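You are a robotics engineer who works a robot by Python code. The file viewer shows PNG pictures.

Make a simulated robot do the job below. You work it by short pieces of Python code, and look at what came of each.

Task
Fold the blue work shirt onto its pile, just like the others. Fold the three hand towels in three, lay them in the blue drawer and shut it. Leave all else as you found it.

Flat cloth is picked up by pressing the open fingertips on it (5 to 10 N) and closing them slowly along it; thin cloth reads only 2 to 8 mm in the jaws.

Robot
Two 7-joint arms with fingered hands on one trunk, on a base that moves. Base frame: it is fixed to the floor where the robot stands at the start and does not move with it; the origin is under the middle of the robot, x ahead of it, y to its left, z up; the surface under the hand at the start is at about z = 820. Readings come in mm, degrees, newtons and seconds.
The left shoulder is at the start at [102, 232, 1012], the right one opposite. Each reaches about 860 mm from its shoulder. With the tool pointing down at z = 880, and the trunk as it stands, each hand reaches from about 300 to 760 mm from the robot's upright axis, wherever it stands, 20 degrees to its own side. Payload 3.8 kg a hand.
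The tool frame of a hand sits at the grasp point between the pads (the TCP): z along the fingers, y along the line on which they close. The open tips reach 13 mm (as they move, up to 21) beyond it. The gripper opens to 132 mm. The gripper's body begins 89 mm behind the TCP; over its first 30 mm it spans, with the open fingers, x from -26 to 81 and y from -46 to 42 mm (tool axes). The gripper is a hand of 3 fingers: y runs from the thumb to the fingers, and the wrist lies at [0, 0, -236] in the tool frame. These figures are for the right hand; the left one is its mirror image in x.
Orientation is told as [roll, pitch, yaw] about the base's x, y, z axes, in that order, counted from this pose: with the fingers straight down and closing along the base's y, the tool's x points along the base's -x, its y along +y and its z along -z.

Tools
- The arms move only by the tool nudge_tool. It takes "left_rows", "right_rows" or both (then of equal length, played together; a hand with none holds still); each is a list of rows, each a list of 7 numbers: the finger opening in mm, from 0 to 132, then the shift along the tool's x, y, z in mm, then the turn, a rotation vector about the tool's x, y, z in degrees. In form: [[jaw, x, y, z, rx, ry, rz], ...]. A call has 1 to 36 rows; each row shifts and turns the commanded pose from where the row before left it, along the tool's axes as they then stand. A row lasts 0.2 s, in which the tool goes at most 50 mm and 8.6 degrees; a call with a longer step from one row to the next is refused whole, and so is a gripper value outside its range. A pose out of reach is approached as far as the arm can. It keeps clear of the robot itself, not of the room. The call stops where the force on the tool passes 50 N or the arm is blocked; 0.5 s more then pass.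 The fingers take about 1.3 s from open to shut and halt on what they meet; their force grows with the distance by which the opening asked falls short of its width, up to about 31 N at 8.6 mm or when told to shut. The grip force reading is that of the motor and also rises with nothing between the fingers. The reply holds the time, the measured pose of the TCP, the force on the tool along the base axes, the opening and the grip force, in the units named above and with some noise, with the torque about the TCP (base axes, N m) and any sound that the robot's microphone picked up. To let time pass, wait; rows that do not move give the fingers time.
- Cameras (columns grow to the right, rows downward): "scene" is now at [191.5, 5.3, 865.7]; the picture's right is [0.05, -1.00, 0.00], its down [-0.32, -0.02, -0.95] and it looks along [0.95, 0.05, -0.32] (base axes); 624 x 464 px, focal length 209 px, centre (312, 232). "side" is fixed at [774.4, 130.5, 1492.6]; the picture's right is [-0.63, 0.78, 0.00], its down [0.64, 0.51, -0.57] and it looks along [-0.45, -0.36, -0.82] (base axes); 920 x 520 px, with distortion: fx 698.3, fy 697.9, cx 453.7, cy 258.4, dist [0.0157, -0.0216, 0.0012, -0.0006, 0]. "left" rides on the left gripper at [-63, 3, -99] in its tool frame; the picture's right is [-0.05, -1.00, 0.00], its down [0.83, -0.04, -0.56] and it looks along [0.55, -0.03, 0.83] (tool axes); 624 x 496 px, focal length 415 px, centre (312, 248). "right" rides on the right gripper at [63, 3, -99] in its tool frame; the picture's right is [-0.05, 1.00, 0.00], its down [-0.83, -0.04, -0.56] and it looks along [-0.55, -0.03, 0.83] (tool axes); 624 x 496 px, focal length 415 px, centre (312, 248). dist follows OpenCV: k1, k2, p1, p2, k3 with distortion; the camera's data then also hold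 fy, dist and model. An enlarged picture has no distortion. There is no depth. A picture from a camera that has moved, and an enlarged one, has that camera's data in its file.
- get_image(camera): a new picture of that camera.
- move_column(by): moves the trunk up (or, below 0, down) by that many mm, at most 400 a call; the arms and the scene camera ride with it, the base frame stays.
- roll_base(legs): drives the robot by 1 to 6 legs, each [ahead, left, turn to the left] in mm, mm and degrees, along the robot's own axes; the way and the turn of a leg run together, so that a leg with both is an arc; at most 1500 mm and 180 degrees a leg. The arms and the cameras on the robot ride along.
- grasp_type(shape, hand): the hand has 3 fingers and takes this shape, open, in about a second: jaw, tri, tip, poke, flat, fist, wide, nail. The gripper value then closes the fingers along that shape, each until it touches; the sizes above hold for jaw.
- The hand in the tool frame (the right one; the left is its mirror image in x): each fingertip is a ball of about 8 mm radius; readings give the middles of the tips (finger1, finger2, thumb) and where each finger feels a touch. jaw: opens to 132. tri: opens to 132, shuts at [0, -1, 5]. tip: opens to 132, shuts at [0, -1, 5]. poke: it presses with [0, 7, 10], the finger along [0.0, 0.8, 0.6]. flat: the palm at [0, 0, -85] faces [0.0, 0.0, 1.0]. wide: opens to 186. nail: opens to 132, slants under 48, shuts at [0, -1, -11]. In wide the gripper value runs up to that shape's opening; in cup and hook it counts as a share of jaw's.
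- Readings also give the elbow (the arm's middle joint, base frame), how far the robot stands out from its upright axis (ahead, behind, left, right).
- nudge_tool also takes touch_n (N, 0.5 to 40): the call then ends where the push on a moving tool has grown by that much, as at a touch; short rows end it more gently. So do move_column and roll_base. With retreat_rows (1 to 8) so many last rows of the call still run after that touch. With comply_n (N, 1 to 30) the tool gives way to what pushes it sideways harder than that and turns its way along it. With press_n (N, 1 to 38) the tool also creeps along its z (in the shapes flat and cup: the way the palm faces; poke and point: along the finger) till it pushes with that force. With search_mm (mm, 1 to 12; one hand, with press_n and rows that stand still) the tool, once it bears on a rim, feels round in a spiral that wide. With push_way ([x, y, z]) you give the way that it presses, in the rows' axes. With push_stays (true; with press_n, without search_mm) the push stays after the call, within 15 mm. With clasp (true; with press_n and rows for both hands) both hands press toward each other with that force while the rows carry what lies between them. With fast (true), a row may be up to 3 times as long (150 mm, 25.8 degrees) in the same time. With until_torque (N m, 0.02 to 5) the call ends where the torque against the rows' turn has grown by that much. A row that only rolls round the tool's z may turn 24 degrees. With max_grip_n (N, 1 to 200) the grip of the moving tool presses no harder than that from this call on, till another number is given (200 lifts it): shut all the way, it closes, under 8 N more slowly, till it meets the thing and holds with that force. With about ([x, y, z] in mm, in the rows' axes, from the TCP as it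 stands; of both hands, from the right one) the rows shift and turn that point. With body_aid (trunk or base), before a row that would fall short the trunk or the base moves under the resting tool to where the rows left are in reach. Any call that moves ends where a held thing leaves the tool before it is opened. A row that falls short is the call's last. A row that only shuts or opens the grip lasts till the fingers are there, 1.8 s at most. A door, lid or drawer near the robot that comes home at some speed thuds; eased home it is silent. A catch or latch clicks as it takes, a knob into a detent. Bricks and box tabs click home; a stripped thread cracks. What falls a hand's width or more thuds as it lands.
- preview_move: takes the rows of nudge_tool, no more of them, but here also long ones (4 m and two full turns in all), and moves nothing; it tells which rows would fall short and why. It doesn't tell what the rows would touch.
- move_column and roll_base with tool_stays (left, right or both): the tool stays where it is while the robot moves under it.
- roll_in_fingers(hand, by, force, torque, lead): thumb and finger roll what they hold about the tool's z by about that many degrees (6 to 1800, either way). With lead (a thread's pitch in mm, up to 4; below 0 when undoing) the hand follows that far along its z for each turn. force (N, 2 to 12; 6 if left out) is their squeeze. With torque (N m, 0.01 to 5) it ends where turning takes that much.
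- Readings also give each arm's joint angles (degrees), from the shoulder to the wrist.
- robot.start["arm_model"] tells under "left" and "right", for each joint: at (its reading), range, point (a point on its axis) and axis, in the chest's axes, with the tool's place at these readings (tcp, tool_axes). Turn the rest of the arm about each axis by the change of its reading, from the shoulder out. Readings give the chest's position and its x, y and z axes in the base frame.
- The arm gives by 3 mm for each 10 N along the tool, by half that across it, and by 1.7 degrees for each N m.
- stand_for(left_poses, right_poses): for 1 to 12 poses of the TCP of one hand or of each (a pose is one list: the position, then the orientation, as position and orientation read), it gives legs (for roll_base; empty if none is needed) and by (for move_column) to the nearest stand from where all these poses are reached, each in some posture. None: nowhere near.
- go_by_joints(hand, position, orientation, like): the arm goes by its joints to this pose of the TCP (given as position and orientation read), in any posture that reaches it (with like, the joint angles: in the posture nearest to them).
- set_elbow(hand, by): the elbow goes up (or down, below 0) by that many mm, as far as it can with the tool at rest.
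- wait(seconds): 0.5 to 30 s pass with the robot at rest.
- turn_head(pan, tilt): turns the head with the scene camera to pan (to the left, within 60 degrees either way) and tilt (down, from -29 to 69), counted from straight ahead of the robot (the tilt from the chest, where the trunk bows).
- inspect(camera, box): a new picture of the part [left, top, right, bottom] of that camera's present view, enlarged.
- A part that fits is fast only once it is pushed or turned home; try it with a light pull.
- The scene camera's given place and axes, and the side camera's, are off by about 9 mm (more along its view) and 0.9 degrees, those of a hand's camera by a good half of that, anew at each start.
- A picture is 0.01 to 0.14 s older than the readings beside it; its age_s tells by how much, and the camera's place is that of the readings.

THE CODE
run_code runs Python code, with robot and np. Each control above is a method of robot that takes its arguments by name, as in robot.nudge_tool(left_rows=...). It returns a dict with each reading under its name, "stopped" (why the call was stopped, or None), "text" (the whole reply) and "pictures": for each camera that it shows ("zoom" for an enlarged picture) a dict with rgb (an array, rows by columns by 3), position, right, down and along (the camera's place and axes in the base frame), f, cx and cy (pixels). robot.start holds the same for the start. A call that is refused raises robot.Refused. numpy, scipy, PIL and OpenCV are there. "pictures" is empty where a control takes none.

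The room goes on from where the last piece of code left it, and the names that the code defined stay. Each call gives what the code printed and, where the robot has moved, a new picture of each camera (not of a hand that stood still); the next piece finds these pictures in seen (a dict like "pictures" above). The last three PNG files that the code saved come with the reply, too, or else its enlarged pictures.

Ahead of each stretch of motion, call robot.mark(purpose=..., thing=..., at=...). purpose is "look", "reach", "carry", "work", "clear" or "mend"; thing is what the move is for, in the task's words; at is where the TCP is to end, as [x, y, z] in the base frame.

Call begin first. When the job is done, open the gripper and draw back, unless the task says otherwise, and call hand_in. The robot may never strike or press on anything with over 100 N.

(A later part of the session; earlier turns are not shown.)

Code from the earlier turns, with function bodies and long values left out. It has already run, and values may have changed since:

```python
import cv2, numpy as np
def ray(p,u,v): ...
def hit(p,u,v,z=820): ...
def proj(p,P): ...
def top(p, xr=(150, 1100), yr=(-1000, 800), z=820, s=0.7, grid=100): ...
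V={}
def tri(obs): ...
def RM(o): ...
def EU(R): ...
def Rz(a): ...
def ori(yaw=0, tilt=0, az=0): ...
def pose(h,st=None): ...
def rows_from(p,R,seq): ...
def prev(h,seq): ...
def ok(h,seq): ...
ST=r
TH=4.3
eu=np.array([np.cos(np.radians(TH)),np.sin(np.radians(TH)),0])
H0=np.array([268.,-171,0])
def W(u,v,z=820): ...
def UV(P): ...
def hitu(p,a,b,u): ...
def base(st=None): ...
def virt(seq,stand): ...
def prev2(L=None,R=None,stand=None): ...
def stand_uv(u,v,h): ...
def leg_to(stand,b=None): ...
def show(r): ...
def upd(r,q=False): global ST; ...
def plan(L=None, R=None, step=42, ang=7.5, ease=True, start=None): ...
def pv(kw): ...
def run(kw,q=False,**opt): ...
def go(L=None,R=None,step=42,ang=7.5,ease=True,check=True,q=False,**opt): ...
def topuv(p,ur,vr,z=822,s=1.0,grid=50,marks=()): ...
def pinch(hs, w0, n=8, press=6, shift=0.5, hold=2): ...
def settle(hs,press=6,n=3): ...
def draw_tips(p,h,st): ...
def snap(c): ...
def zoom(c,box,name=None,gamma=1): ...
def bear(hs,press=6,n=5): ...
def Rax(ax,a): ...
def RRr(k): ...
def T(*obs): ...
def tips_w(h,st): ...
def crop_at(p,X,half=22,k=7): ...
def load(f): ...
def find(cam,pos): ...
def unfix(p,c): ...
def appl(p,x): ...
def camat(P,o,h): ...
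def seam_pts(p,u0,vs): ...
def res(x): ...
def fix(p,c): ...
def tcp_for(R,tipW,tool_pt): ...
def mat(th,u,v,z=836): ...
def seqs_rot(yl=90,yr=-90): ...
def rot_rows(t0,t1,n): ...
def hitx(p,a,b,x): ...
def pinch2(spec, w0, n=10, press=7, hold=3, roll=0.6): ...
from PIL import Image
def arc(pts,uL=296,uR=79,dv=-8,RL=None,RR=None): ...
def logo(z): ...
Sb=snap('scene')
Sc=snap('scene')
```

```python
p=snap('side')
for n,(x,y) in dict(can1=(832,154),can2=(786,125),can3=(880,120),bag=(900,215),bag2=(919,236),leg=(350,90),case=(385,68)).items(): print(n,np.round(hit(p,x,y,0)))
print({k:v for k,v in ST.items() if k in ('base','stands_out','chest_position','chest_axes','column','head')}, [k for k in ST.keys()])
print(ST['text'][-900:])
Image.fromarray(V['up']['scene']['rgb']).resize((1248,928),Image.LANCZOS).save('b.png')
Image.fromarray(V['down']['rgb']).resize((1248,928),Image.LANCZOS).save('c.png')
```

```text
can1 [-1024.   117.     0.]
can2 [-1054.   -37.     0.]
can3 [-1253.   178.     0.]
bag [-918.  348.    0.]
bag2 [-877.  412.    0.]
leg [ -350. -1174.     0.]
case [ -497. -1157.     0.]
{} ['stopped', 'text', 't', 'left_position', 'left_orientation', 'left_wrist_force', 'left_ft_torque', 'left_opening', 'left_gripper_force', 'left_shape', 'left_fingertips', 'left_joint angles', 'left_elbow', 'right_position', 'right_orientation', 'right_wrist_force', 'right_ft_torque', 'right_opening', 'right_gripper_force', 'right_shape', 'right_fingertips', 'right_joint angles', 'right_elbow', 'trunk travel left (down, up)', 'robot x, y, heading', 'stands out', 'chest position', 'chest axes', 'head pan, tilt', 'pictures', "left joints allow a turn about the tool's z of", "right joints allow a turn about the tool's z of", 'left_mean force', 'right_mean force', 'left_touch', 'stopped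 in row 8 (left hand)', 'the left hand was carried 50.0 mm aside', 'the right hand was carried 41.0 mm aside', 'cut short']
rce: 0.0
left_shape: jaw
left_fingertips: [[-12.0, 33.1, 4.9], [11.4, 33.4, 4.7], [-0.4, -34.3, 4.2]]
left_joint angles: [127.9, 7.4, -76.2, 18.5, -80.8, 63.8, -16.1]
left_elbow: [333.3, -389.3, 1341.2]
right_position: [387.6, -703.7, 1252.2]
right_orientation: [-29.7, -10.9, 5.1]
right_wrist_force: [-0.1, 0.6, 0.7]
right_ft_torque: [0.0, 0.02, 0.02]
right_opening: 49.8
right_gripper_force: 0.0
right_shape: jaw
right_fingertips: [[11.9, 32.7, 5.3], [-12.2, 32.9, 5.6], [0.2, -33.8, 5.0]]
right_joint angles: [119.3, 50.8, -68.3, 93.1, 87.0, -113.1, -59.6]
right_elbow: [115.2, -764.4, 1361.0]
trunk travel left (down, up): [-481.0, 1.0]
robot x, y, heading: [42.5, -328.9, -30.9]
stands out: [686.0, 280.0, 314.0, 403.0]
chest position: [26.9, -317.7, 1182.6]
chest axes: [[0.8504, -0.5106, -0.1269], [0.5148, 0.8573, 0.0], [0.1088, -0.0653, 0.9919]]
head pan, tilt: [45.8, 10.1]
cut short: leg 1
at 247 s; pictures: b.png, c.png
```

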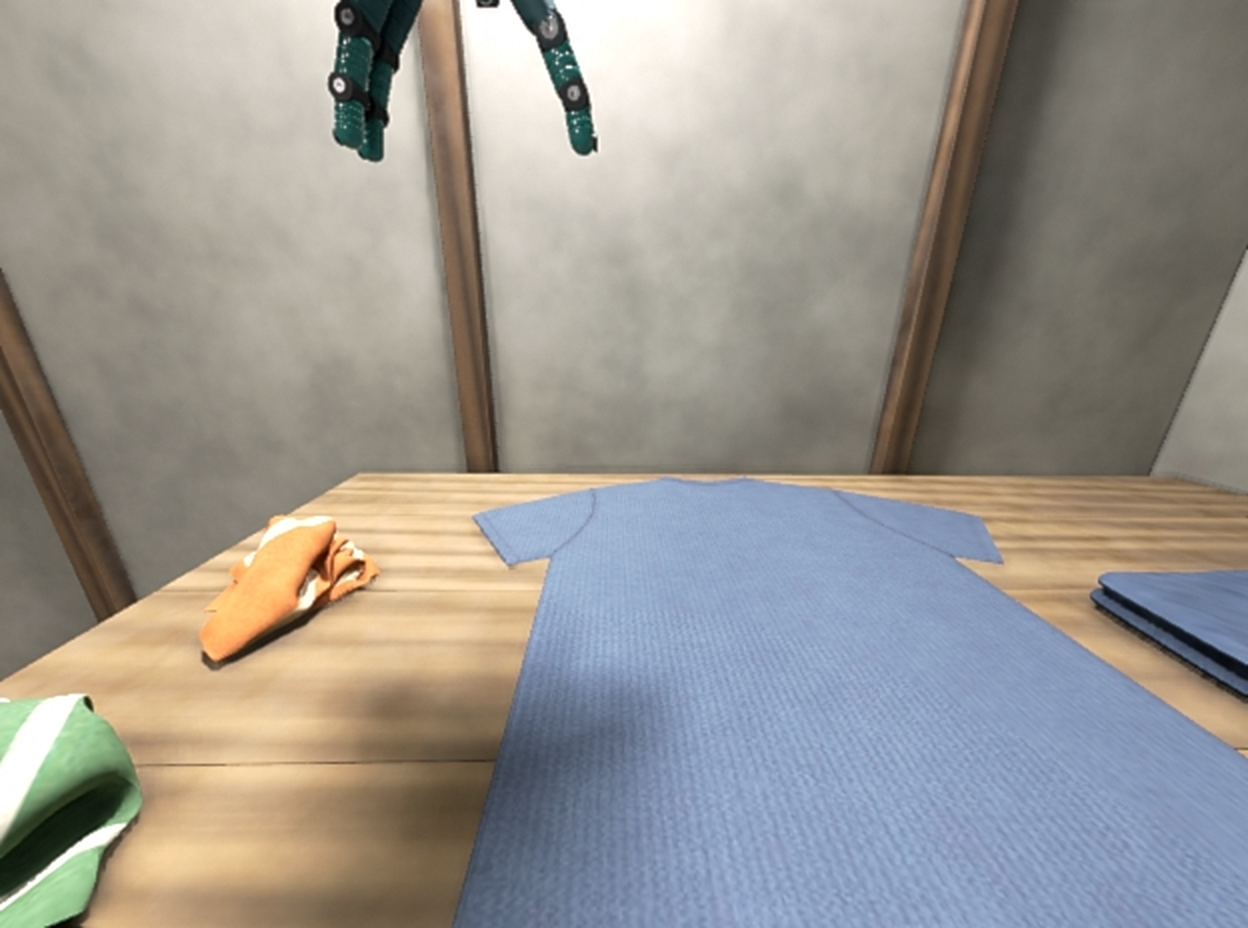

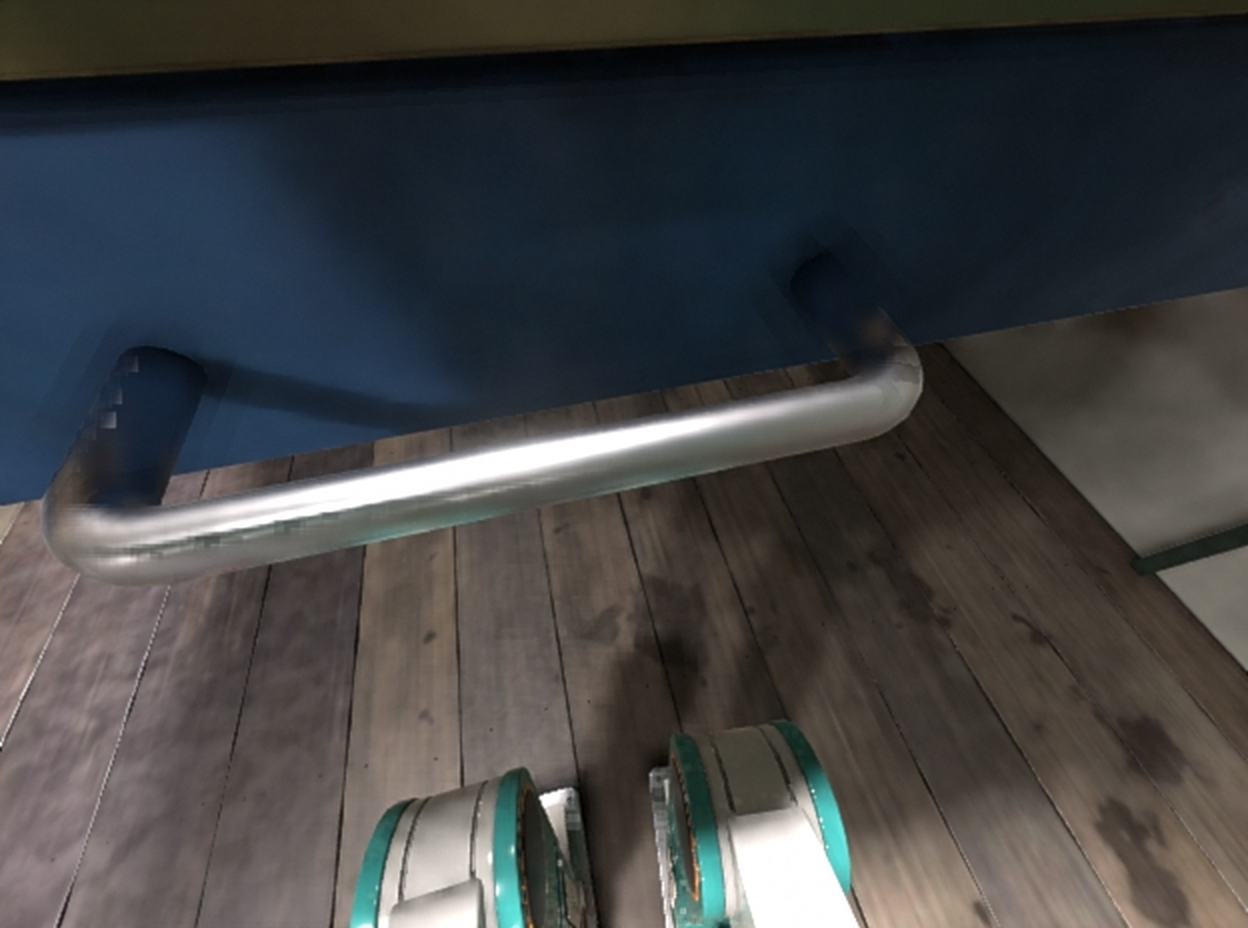

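```python
def BW(a,l,z,b=None):
    b=base() if b is None else b
    return np.array([b[0],b[1],0])+Rz(b[2])@np.array([a,l,z])
b=base(); Rt=ori(b[2],12,b[2])
L=[(BW(430,190,1190),Rt,50)]; R_=[(BW(430,-190,1190),Rt,50)]
print(prev2(L,R_))
robot.mark(purpose="clear",thing="blue work shirt",at=[float(x) for x in L[0][0]])
go(L=L,R=R_)
st=np.array([-170,-60,75.])
robot.mark(purpose="look",thing="hand towels",at=[float(x) for x in BW(430,190,1190,st)])
lg=leg_to(st); print(lg)
upd(robot.roll_base(legs=[lg]))
Sd=snap('scene'); V['L3']=Sd; print(Sd['position'],Sd['along'])
Image.fromarray(Sd['rgb']).resize((1248,928),Image.LANCZOS).save('a.png')
```

```text
every row is in reach
left uv [ 223.2 -232.2 1189.2] xyz [508.0, -385.8, 1189.2] o [0.1, -11.9, -30.9] F [-0.5, 0.2, 0.0] open 50.2 g 0.1
right uv [   5.9 -542.8 1189.5] xyz [314.6, -711.8, 1189.5] o [0.1, -12.1, -30.9] F [0.9, 0.1, -0.1] open 49.8 g 0.0
t 249.2 base [42.5, -328.9, -30.9] stopped None ["left joints allow a turn about the tool's z of: [140.0, -210.0]", "right joints allow a turn about the tool's z of: [210.0, -140.0]"]
[-111.16984294873069, 380.9661839989464, 105.89999999999998]
left uv [-457.4  618.  1190.4] xyz [-234.5, 411.0, 1190.4] o [0.1, -11.9, 74.4] F [0.3, 0.1, 0.3] open 50.2 g 0.1
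right uv [-100.9  490.  1190.5] xyz [130.6, 310.1, 1190.5] o [0.0, -12.0, 74.4] F [0.1, 0.3, -0.2] open 49.8 g 0.0
t 254.2 base [-170.9, -55.9, 74.0] stopped None ['cut short: leg 1']
[-189.83357804  143.03829219 1108.896198  ] [-0.49660708  0.84849928 -0.18299067]
at 254 s; pictures: scene, right, left, side, a.png
```

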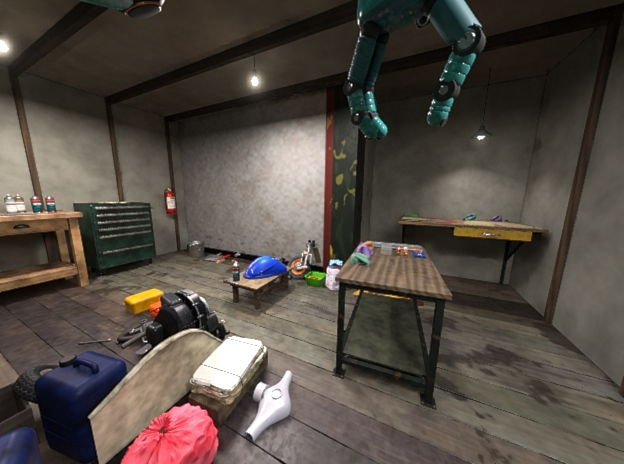

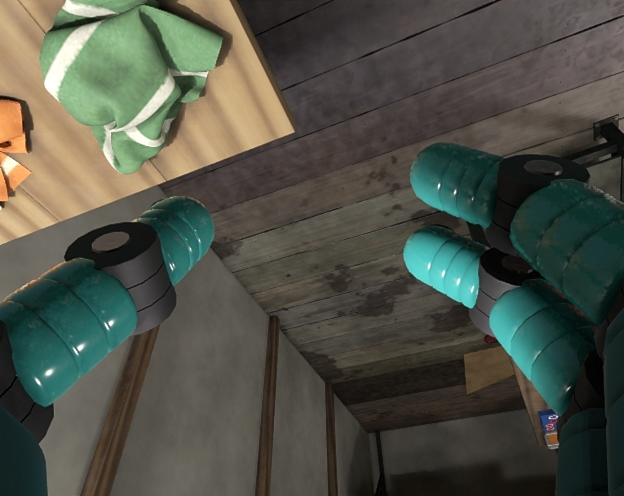

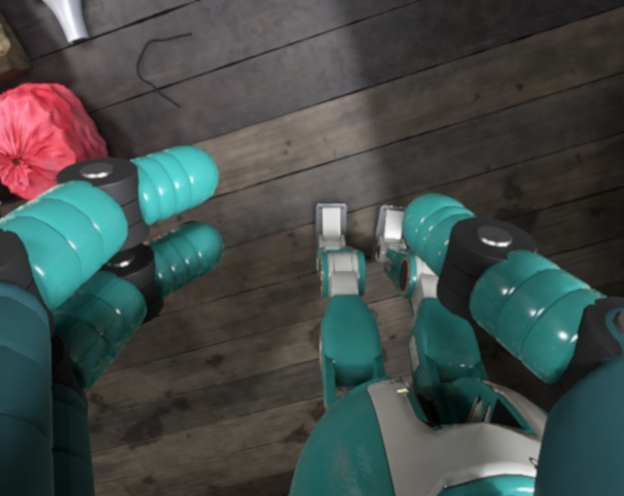

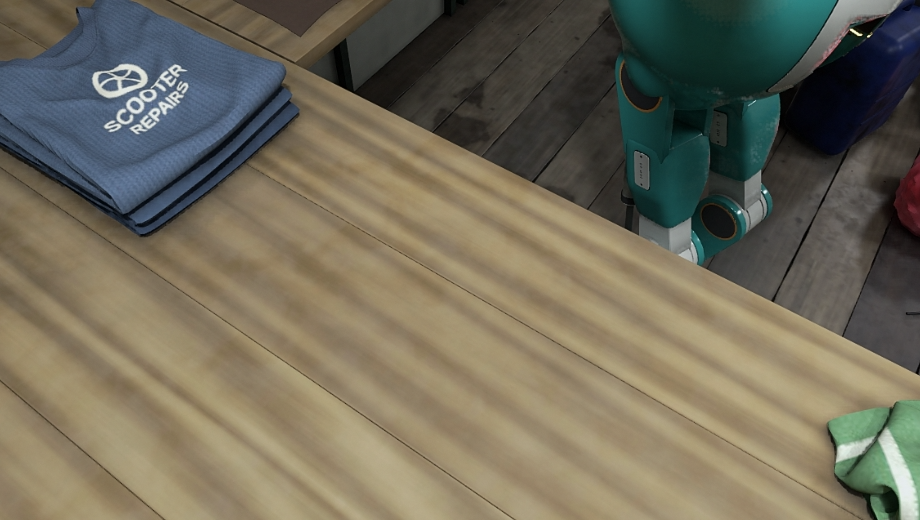

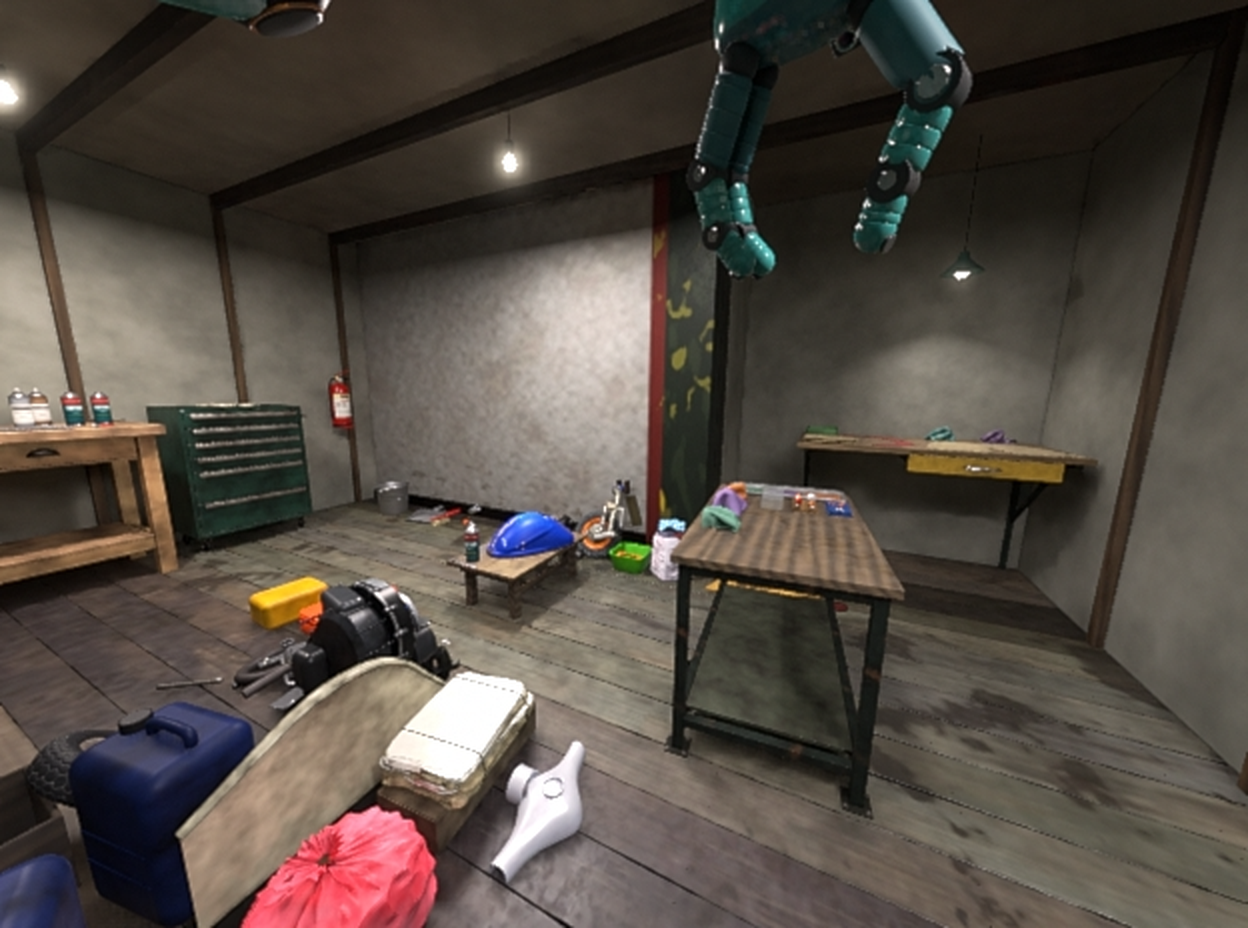

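```python
zoom('scene',[392,185,552,265],'a.png',gamma=0.8)
zoom('scene',[335,225,455,315],'b.png',gamma=0.8)
zoom('right',[0,0,300,240],'c.png',gamma=1.0)
```

```text
at 254 s; pictures: a.png, b.png, c.png
```

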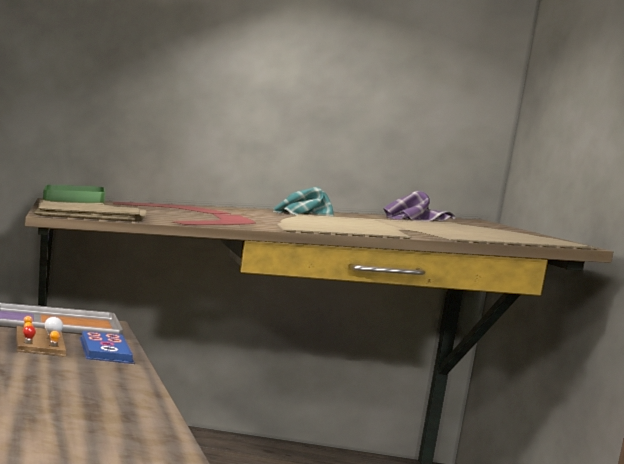

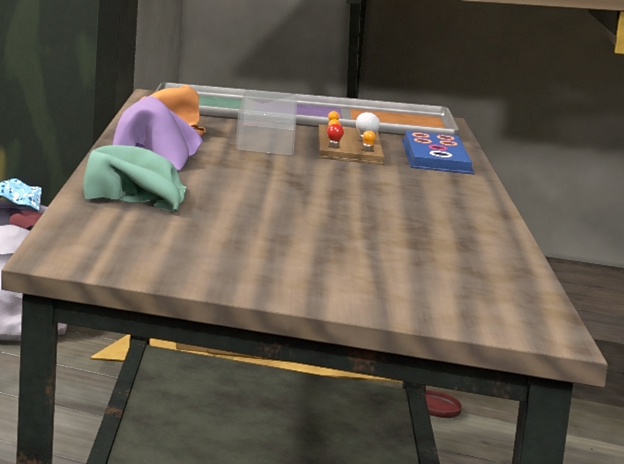

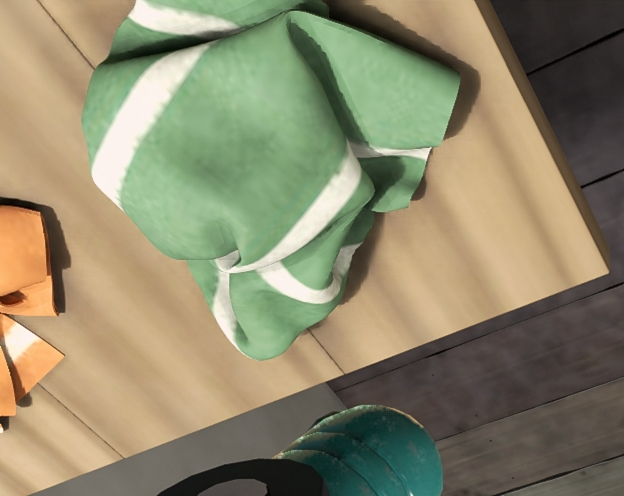

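```python
import time
V['gR']=snap('right')
robot.mark(purpose="look",thing="blue drawer",at=[float(x) for x in pose('right')[0]])
upd(robot.turn_head(pan=-55,tilt=32),q=True)
Se=snap('scene'); V['dr']=Se; print(Se['position'],Se['along'],ST['head pan, tilt'])
Image.fromarray(Se['rgb']).resize((1248,928),Image.LANCZOS).save('a.png')
```

```text
[ -47.21183778   96.5296337  1068.37099331] [ 0.74004715  0.40642811 -0.53585725] [-45.8, 31.9]
at 256 s; pictures: scene, side, a.png
```

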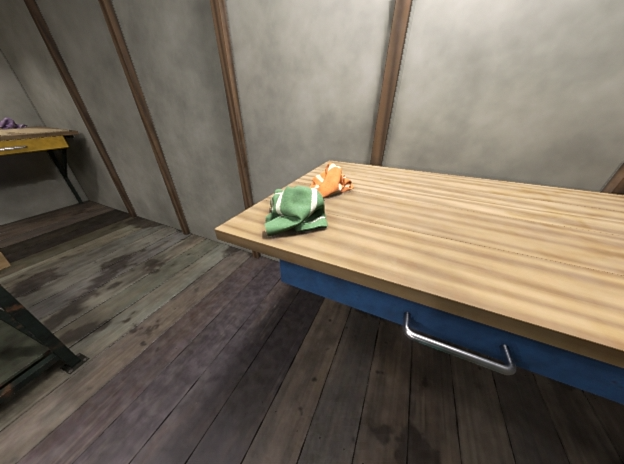

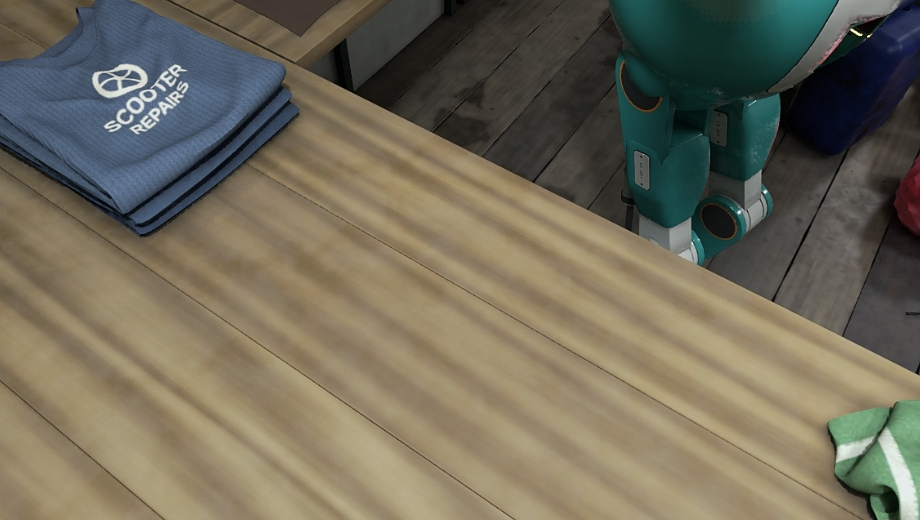

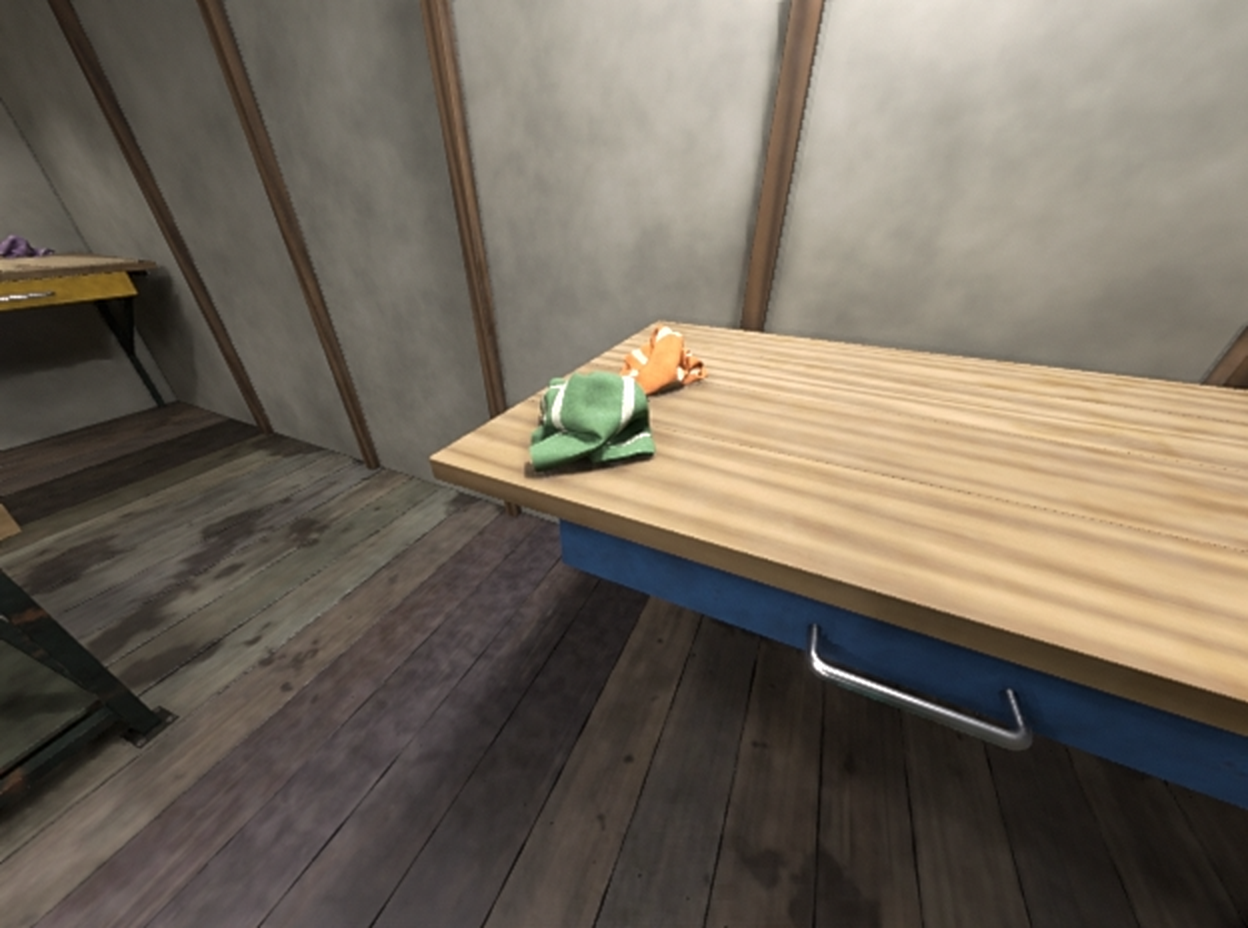

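```python
def ray(p,x,y):
    d=p['along']+(x-p['cx'])/p['f']*p['right']+(y-p['cy'])/p.get('fy',p['f'])*p['down']; return d/np.linalg.norm(d)
def hitu(p,x,y,u):
    d=ray(p,x,y); o=np.array(p['position']); t=(u-(o-H0)@eu)/(d@eu); return UV(o+t*d)
print('drawer left bottom',hitu(Se,281,281,0),'handle posts',hitu(Se,407,313,0),hitu(Se,505,346,0))
print('table corner',UV(hit(Se,215,229,820)))
V['gS']=zoom('scene',[250,150,370,250],'a.png')
V['gR']=zoom('right',[0,0,260,210],'b.png')
V['gD']=zoom('side',[760,380,920,520],'c.png')
```

```text
drawer left bottom [ -0.  507.4 704.9] handle posts [  0.  234.2 732.5] [  0.   86.2 728.7]
table corner [-12.4 663.2 820. ]
at 256 s; pictures: a.png, b.png, c.png
```

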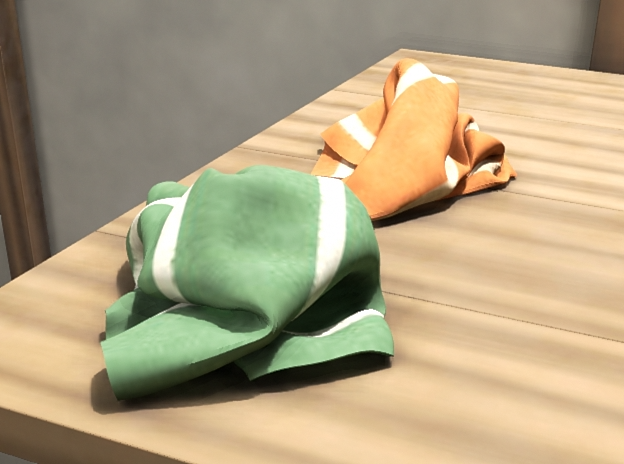

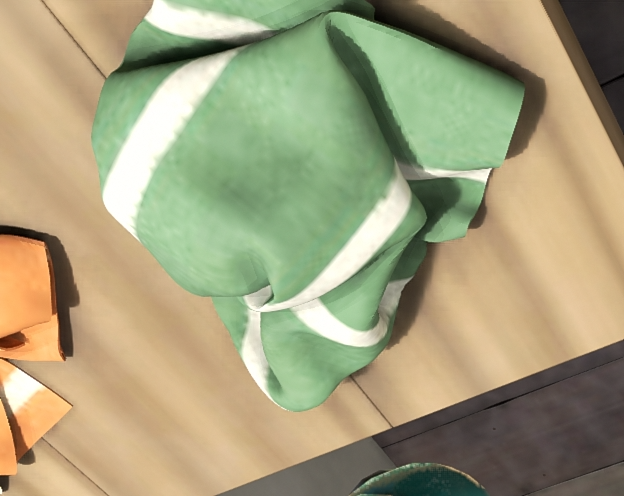

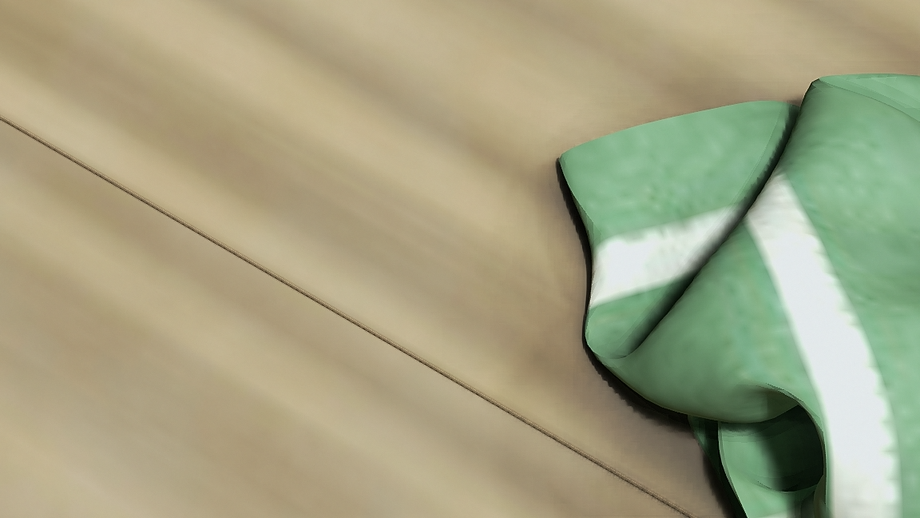

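```python
gS,gR,gD=V['gS'],V['gR'],V['gD']
for n,a,b in [('A',(119,398),(525,90)),('hem end',(276,332),(330,14)),('side top',(101,344),(505,165)),('low',(106,311),(466,237))]:
    print(n,T((gS,)+a,(gR,)+b))
print('hem end2',T((gD,815,80),(gR,330,14)), T((gD,560,160),(gS,393,355)))
zoom('right',[150,0,250,100],'a.png',gamma=0.8)
zoom('scene',[258,205,318,250],'b.png',gamma=0.8)
topuv(snap('right'),(-30,300),(400,720),z=840,s=2.5,grid=50).save('c.png')
```

```text
A (array([  7. , 528.5, 824.2]), array([1.2, 1.2]))
hem end (array([ 53.6, 470.3, 847.3]), array([1., 1.]))
side top (array([ 26.4, 548.6, 838.1]), array([2., 2.]))
low (array([ 62.5, 571.2, 833.2]), array([2.2, 2.2]))
hem end2 (array([ 53.2, 469.4, 849.7]), array([0.2, 0.2])) (array([ 95.1, 427.8, 821.2]), array([0.7, 0.7]))
at 256 s; pictures: a.png, b.png, c.png
```

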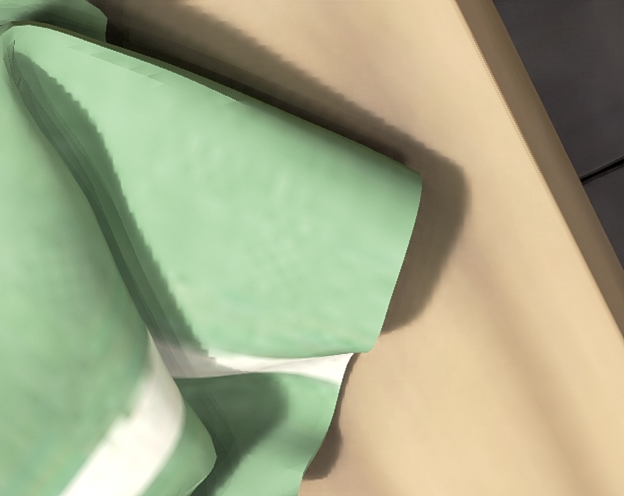

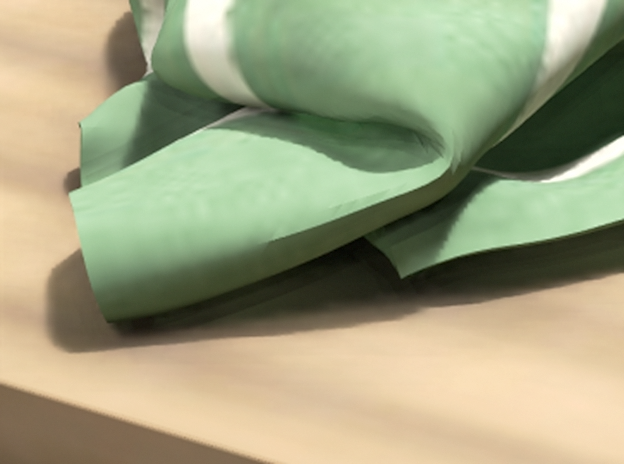

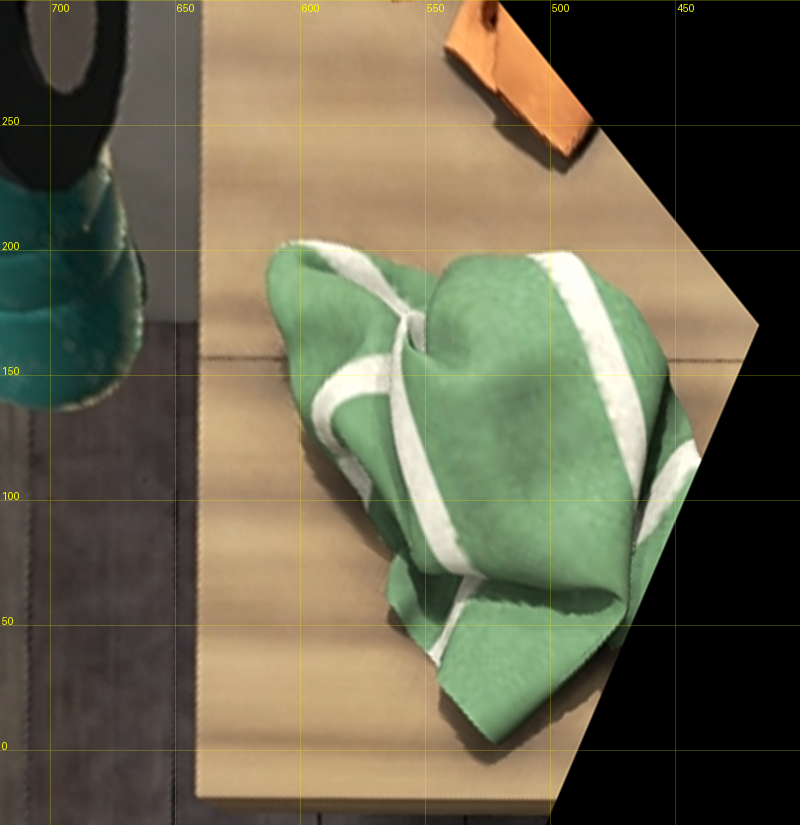

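```python
pL=V['L'] if V['L'].get('cal') else fix(V['L'],'scene')
print(T((gS,248,378),(pL,250,267.5)), UV(hit(gS,248,378,824)), UV(hit(gS,393,355,823)))
z=zoom('scene',[280,205,335,246],'a.png',gamma=0.7)
print(UV(hit(gD,560,160,824)),UV(hit(gD,700,108,826)),UV(hit(gD,790,100,828)))
Image.fromarray(V['L']['rgb'][185:280,195:322]).resize((1016,760),Image.LANCZOS).save('b.png')
```

```text
(array([ 45.9, 483.5, 823.3]), array([0.1, 0.1])) [ 44.8 482.8 824. ] [ 92.6 427.6 823. ]
[ 97.2 426.4 824. ] [ 62.  453.2 826. ] [ 47.1 472.4 828. ]
at 256 s; pictures: a.png, b.png
```

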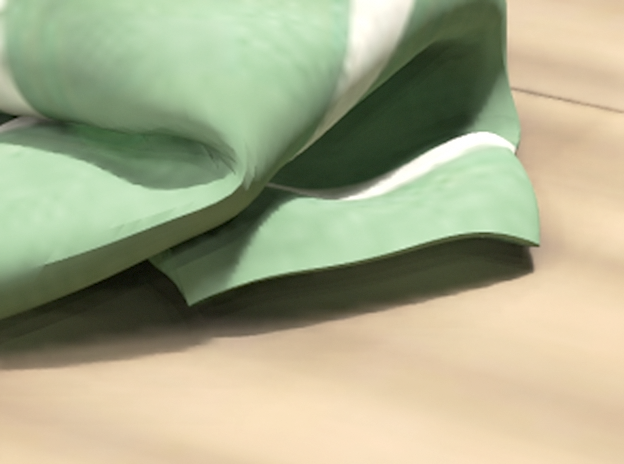

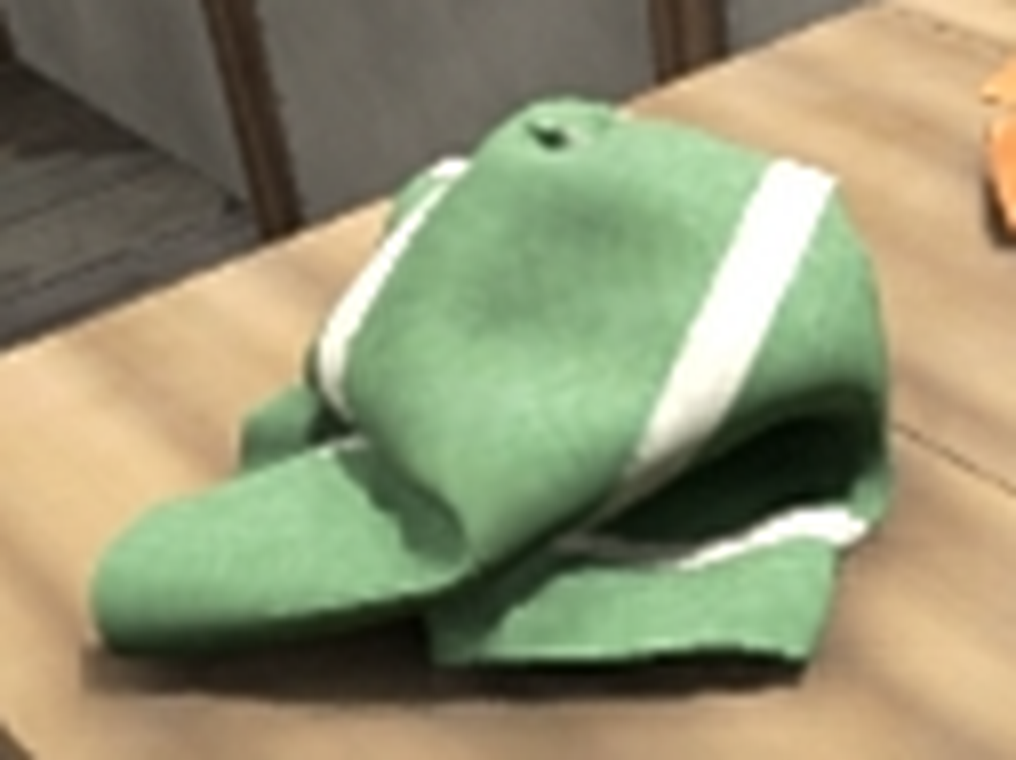

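```python
zoom('side',[815,400,905,470],'a.png',gamma=0.7)
zoom('scene',[305,212,333,236],'b.png',gamma=0.6)
zoom('scene',[283,218,311,242],'c.png',gamma=0.5)
```

```text
at 256 s; pictures: a.png, b.png, c.png
```

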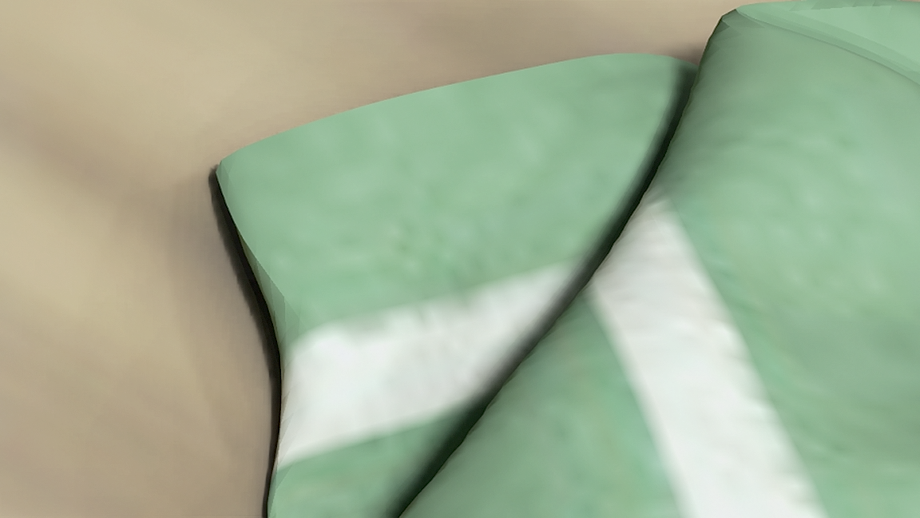

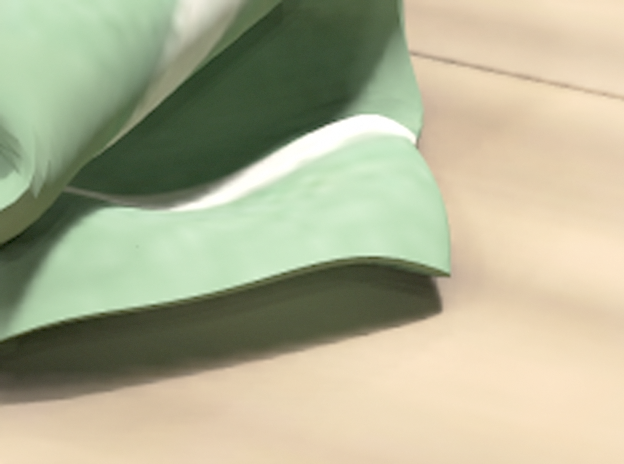

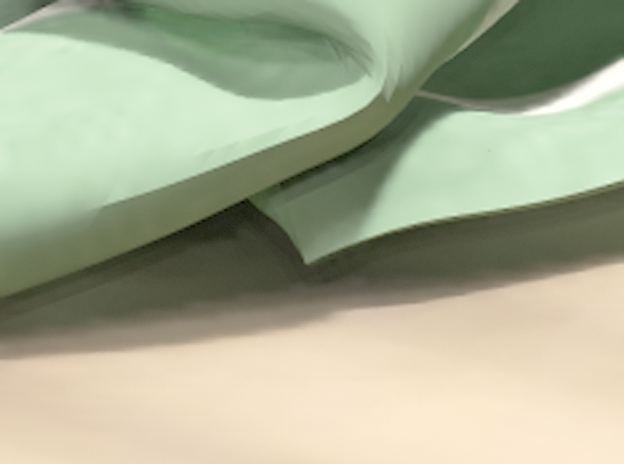

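```python
st=stand_uv(-520,-120,TH-90); print(st)
lg=leg_to(st); print(lg)
robot.mark(purpose="reach",thing="hand towel (grey)",at=[float(x) for x in BW(430,-190,1190,st)])
upd(robot.roll_base(legs=[lg]))
Sf=snap('scene'); V['sR']=Sf; print(Sf['position'],Sf['along'],ST['head pan, tilt'])
Image.fromarray(Sf['rgb']).resize((1248,928),Image.LANCZOS).save('a.png')
```

```text
(np.float64(-241.53882221390086), np.float64(-329.65115397270426), -85.7)
[-60.06372035429632, -395.9986747108672, -159.8]
left uv [-326.9 -547.2 1189. ] xyz [-16.9, -741.2, 1189.0] o [0.1, -12.0, -85.2] F [-0.4, 0.1, 0.1] open 50.2 g 0.1
right uv [-704.9 -550.8 1188.9] xyz [-393.6, -773.1, 1188.9] o [0.0, -12.2, -85.4] F [0.0, 0.9, -0.6] open 49.8 g 0.0
t 263.4 base [-243.2, -327.8, -85.5] stopped None ['cut short: leg 1']
[-302.35425917 -510.82842983 1068.37167626] [-0.5526295  -0.63850913 -0.53565808] [-45.8, 31.9]
at 263 s; pictures: scene, right, left, side, a.png
```

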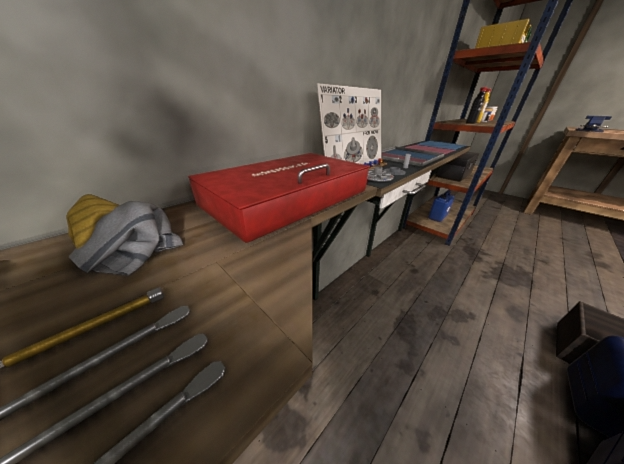

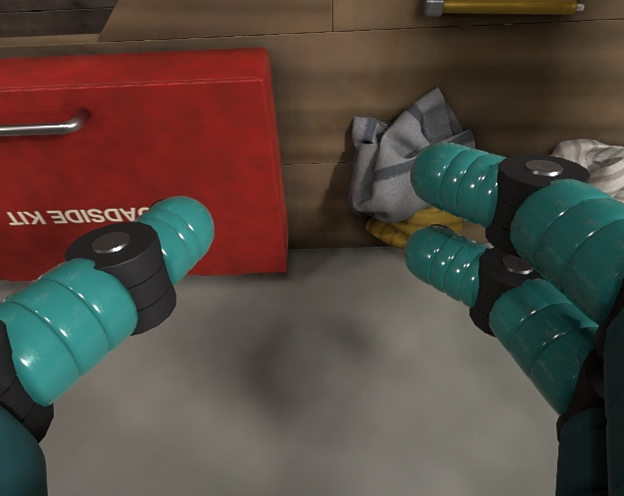

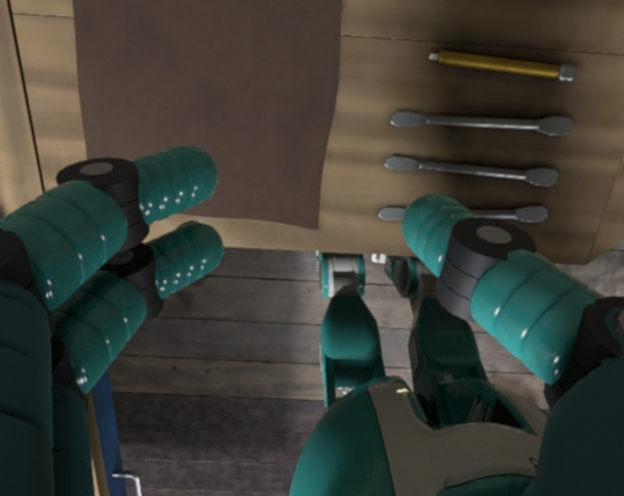

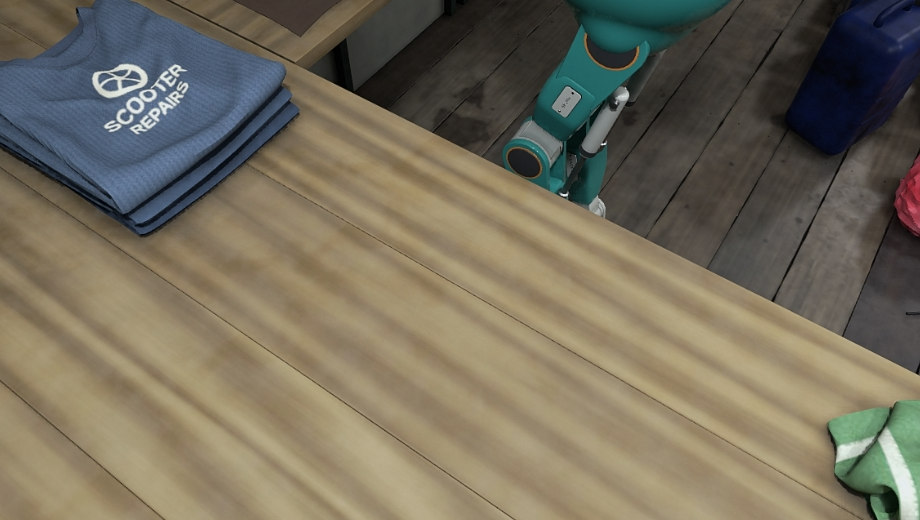

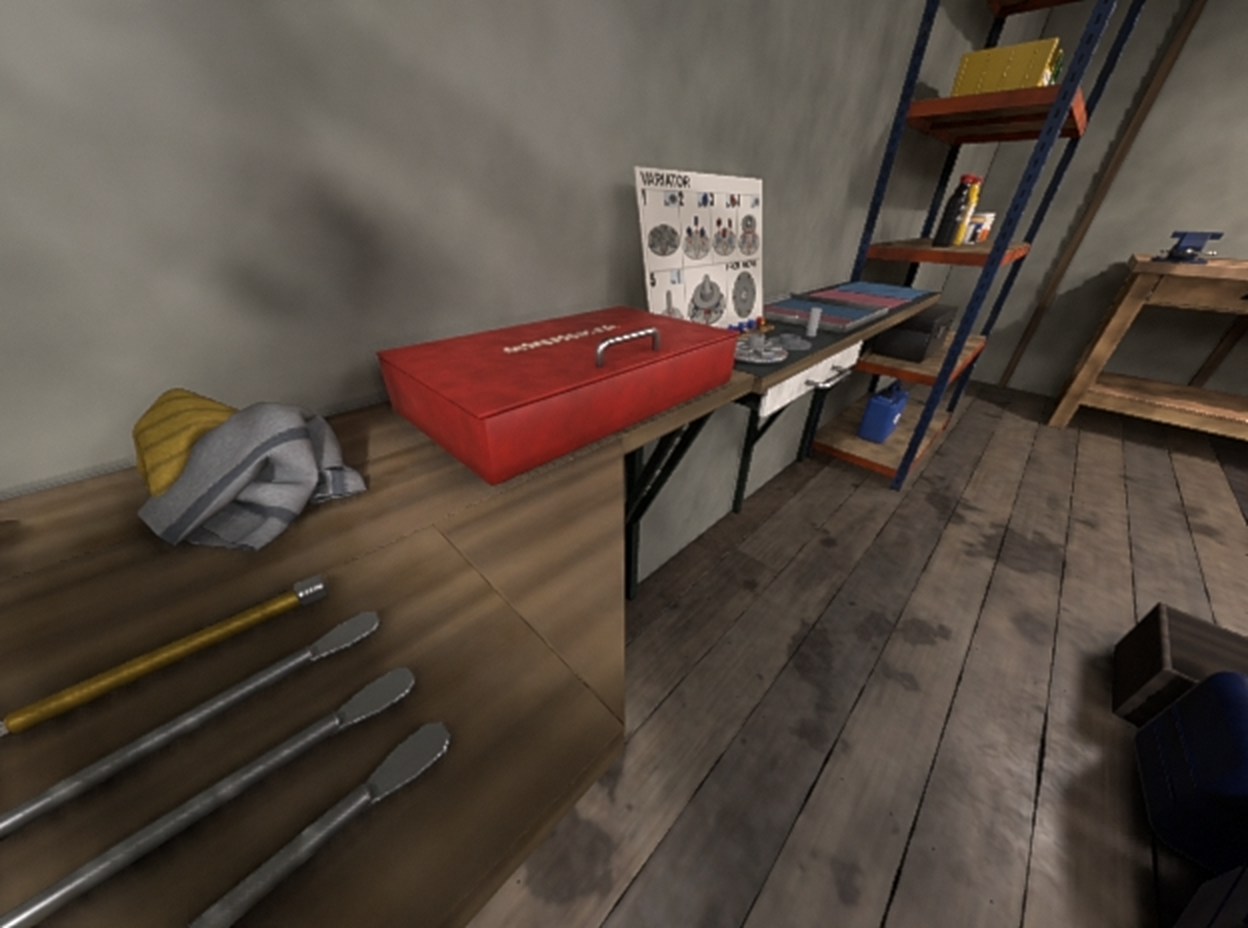

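```python
zoom('scene',[375,120,485,200],'a.png',gamma=0.7)
zoom('scene',[400,0,624,260],'b.png',gamma=0.7)
zoom('scene',[55,185,195,290],'c.png',gamma=0.7)
```

```text
at 263 s; pictures: a.png, b.png, c.png
```

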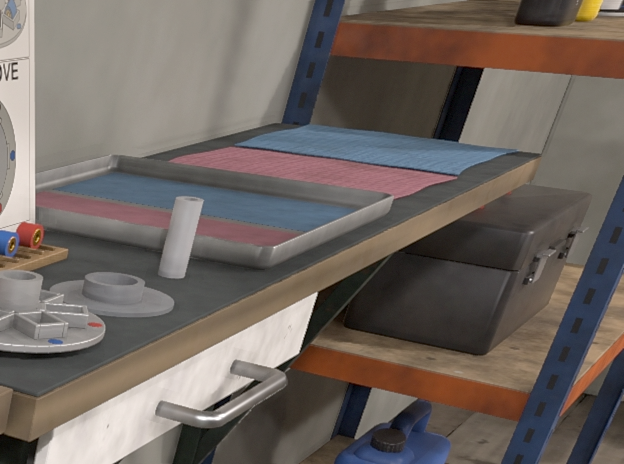

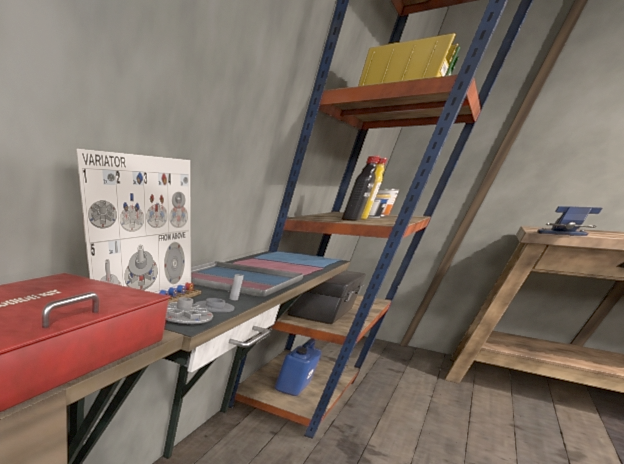

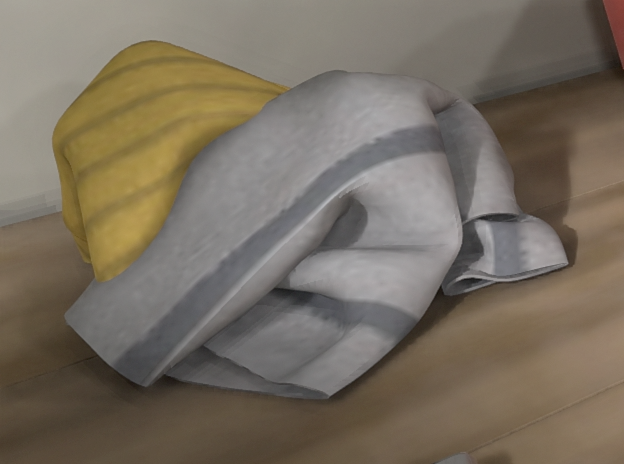

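```python
g0=V['grey']; g1=zoom('scene',[55,185,195,290],'x.png'); V['grey1']=g1
for n,a,b in [('left corner',(153,262),(65,320)),('front-left fold',(245,329),(146,386)),('front',(421,393),(329,399)),('right tip',(545,363),(568,263))]:
    print(n,T((g0,)+a,(g1,)+b))
g2=zoom('right',[330,70,510,260],'a.png',gamma=0.7); V['grey2']=g2
topuv(g1,(-720,-440),(-880,-640),z=835,s=3,grid=20).save('b.png')
```

```text
left corner (array([-500.3, -784.3,  836.1]), array([11.3, 11.3]))
front-left fold (array([-516.2, -728.8,  826.7]), array([11.3, 11.3]))
front (array([-561.6, -677.5,  824.3]), array([10., 10.]))
right tip (array([-653. , -711.4,  819.9]), array([10.5, 10.5]))
at 263 s; pictures: x.png, a.png, b.png
```

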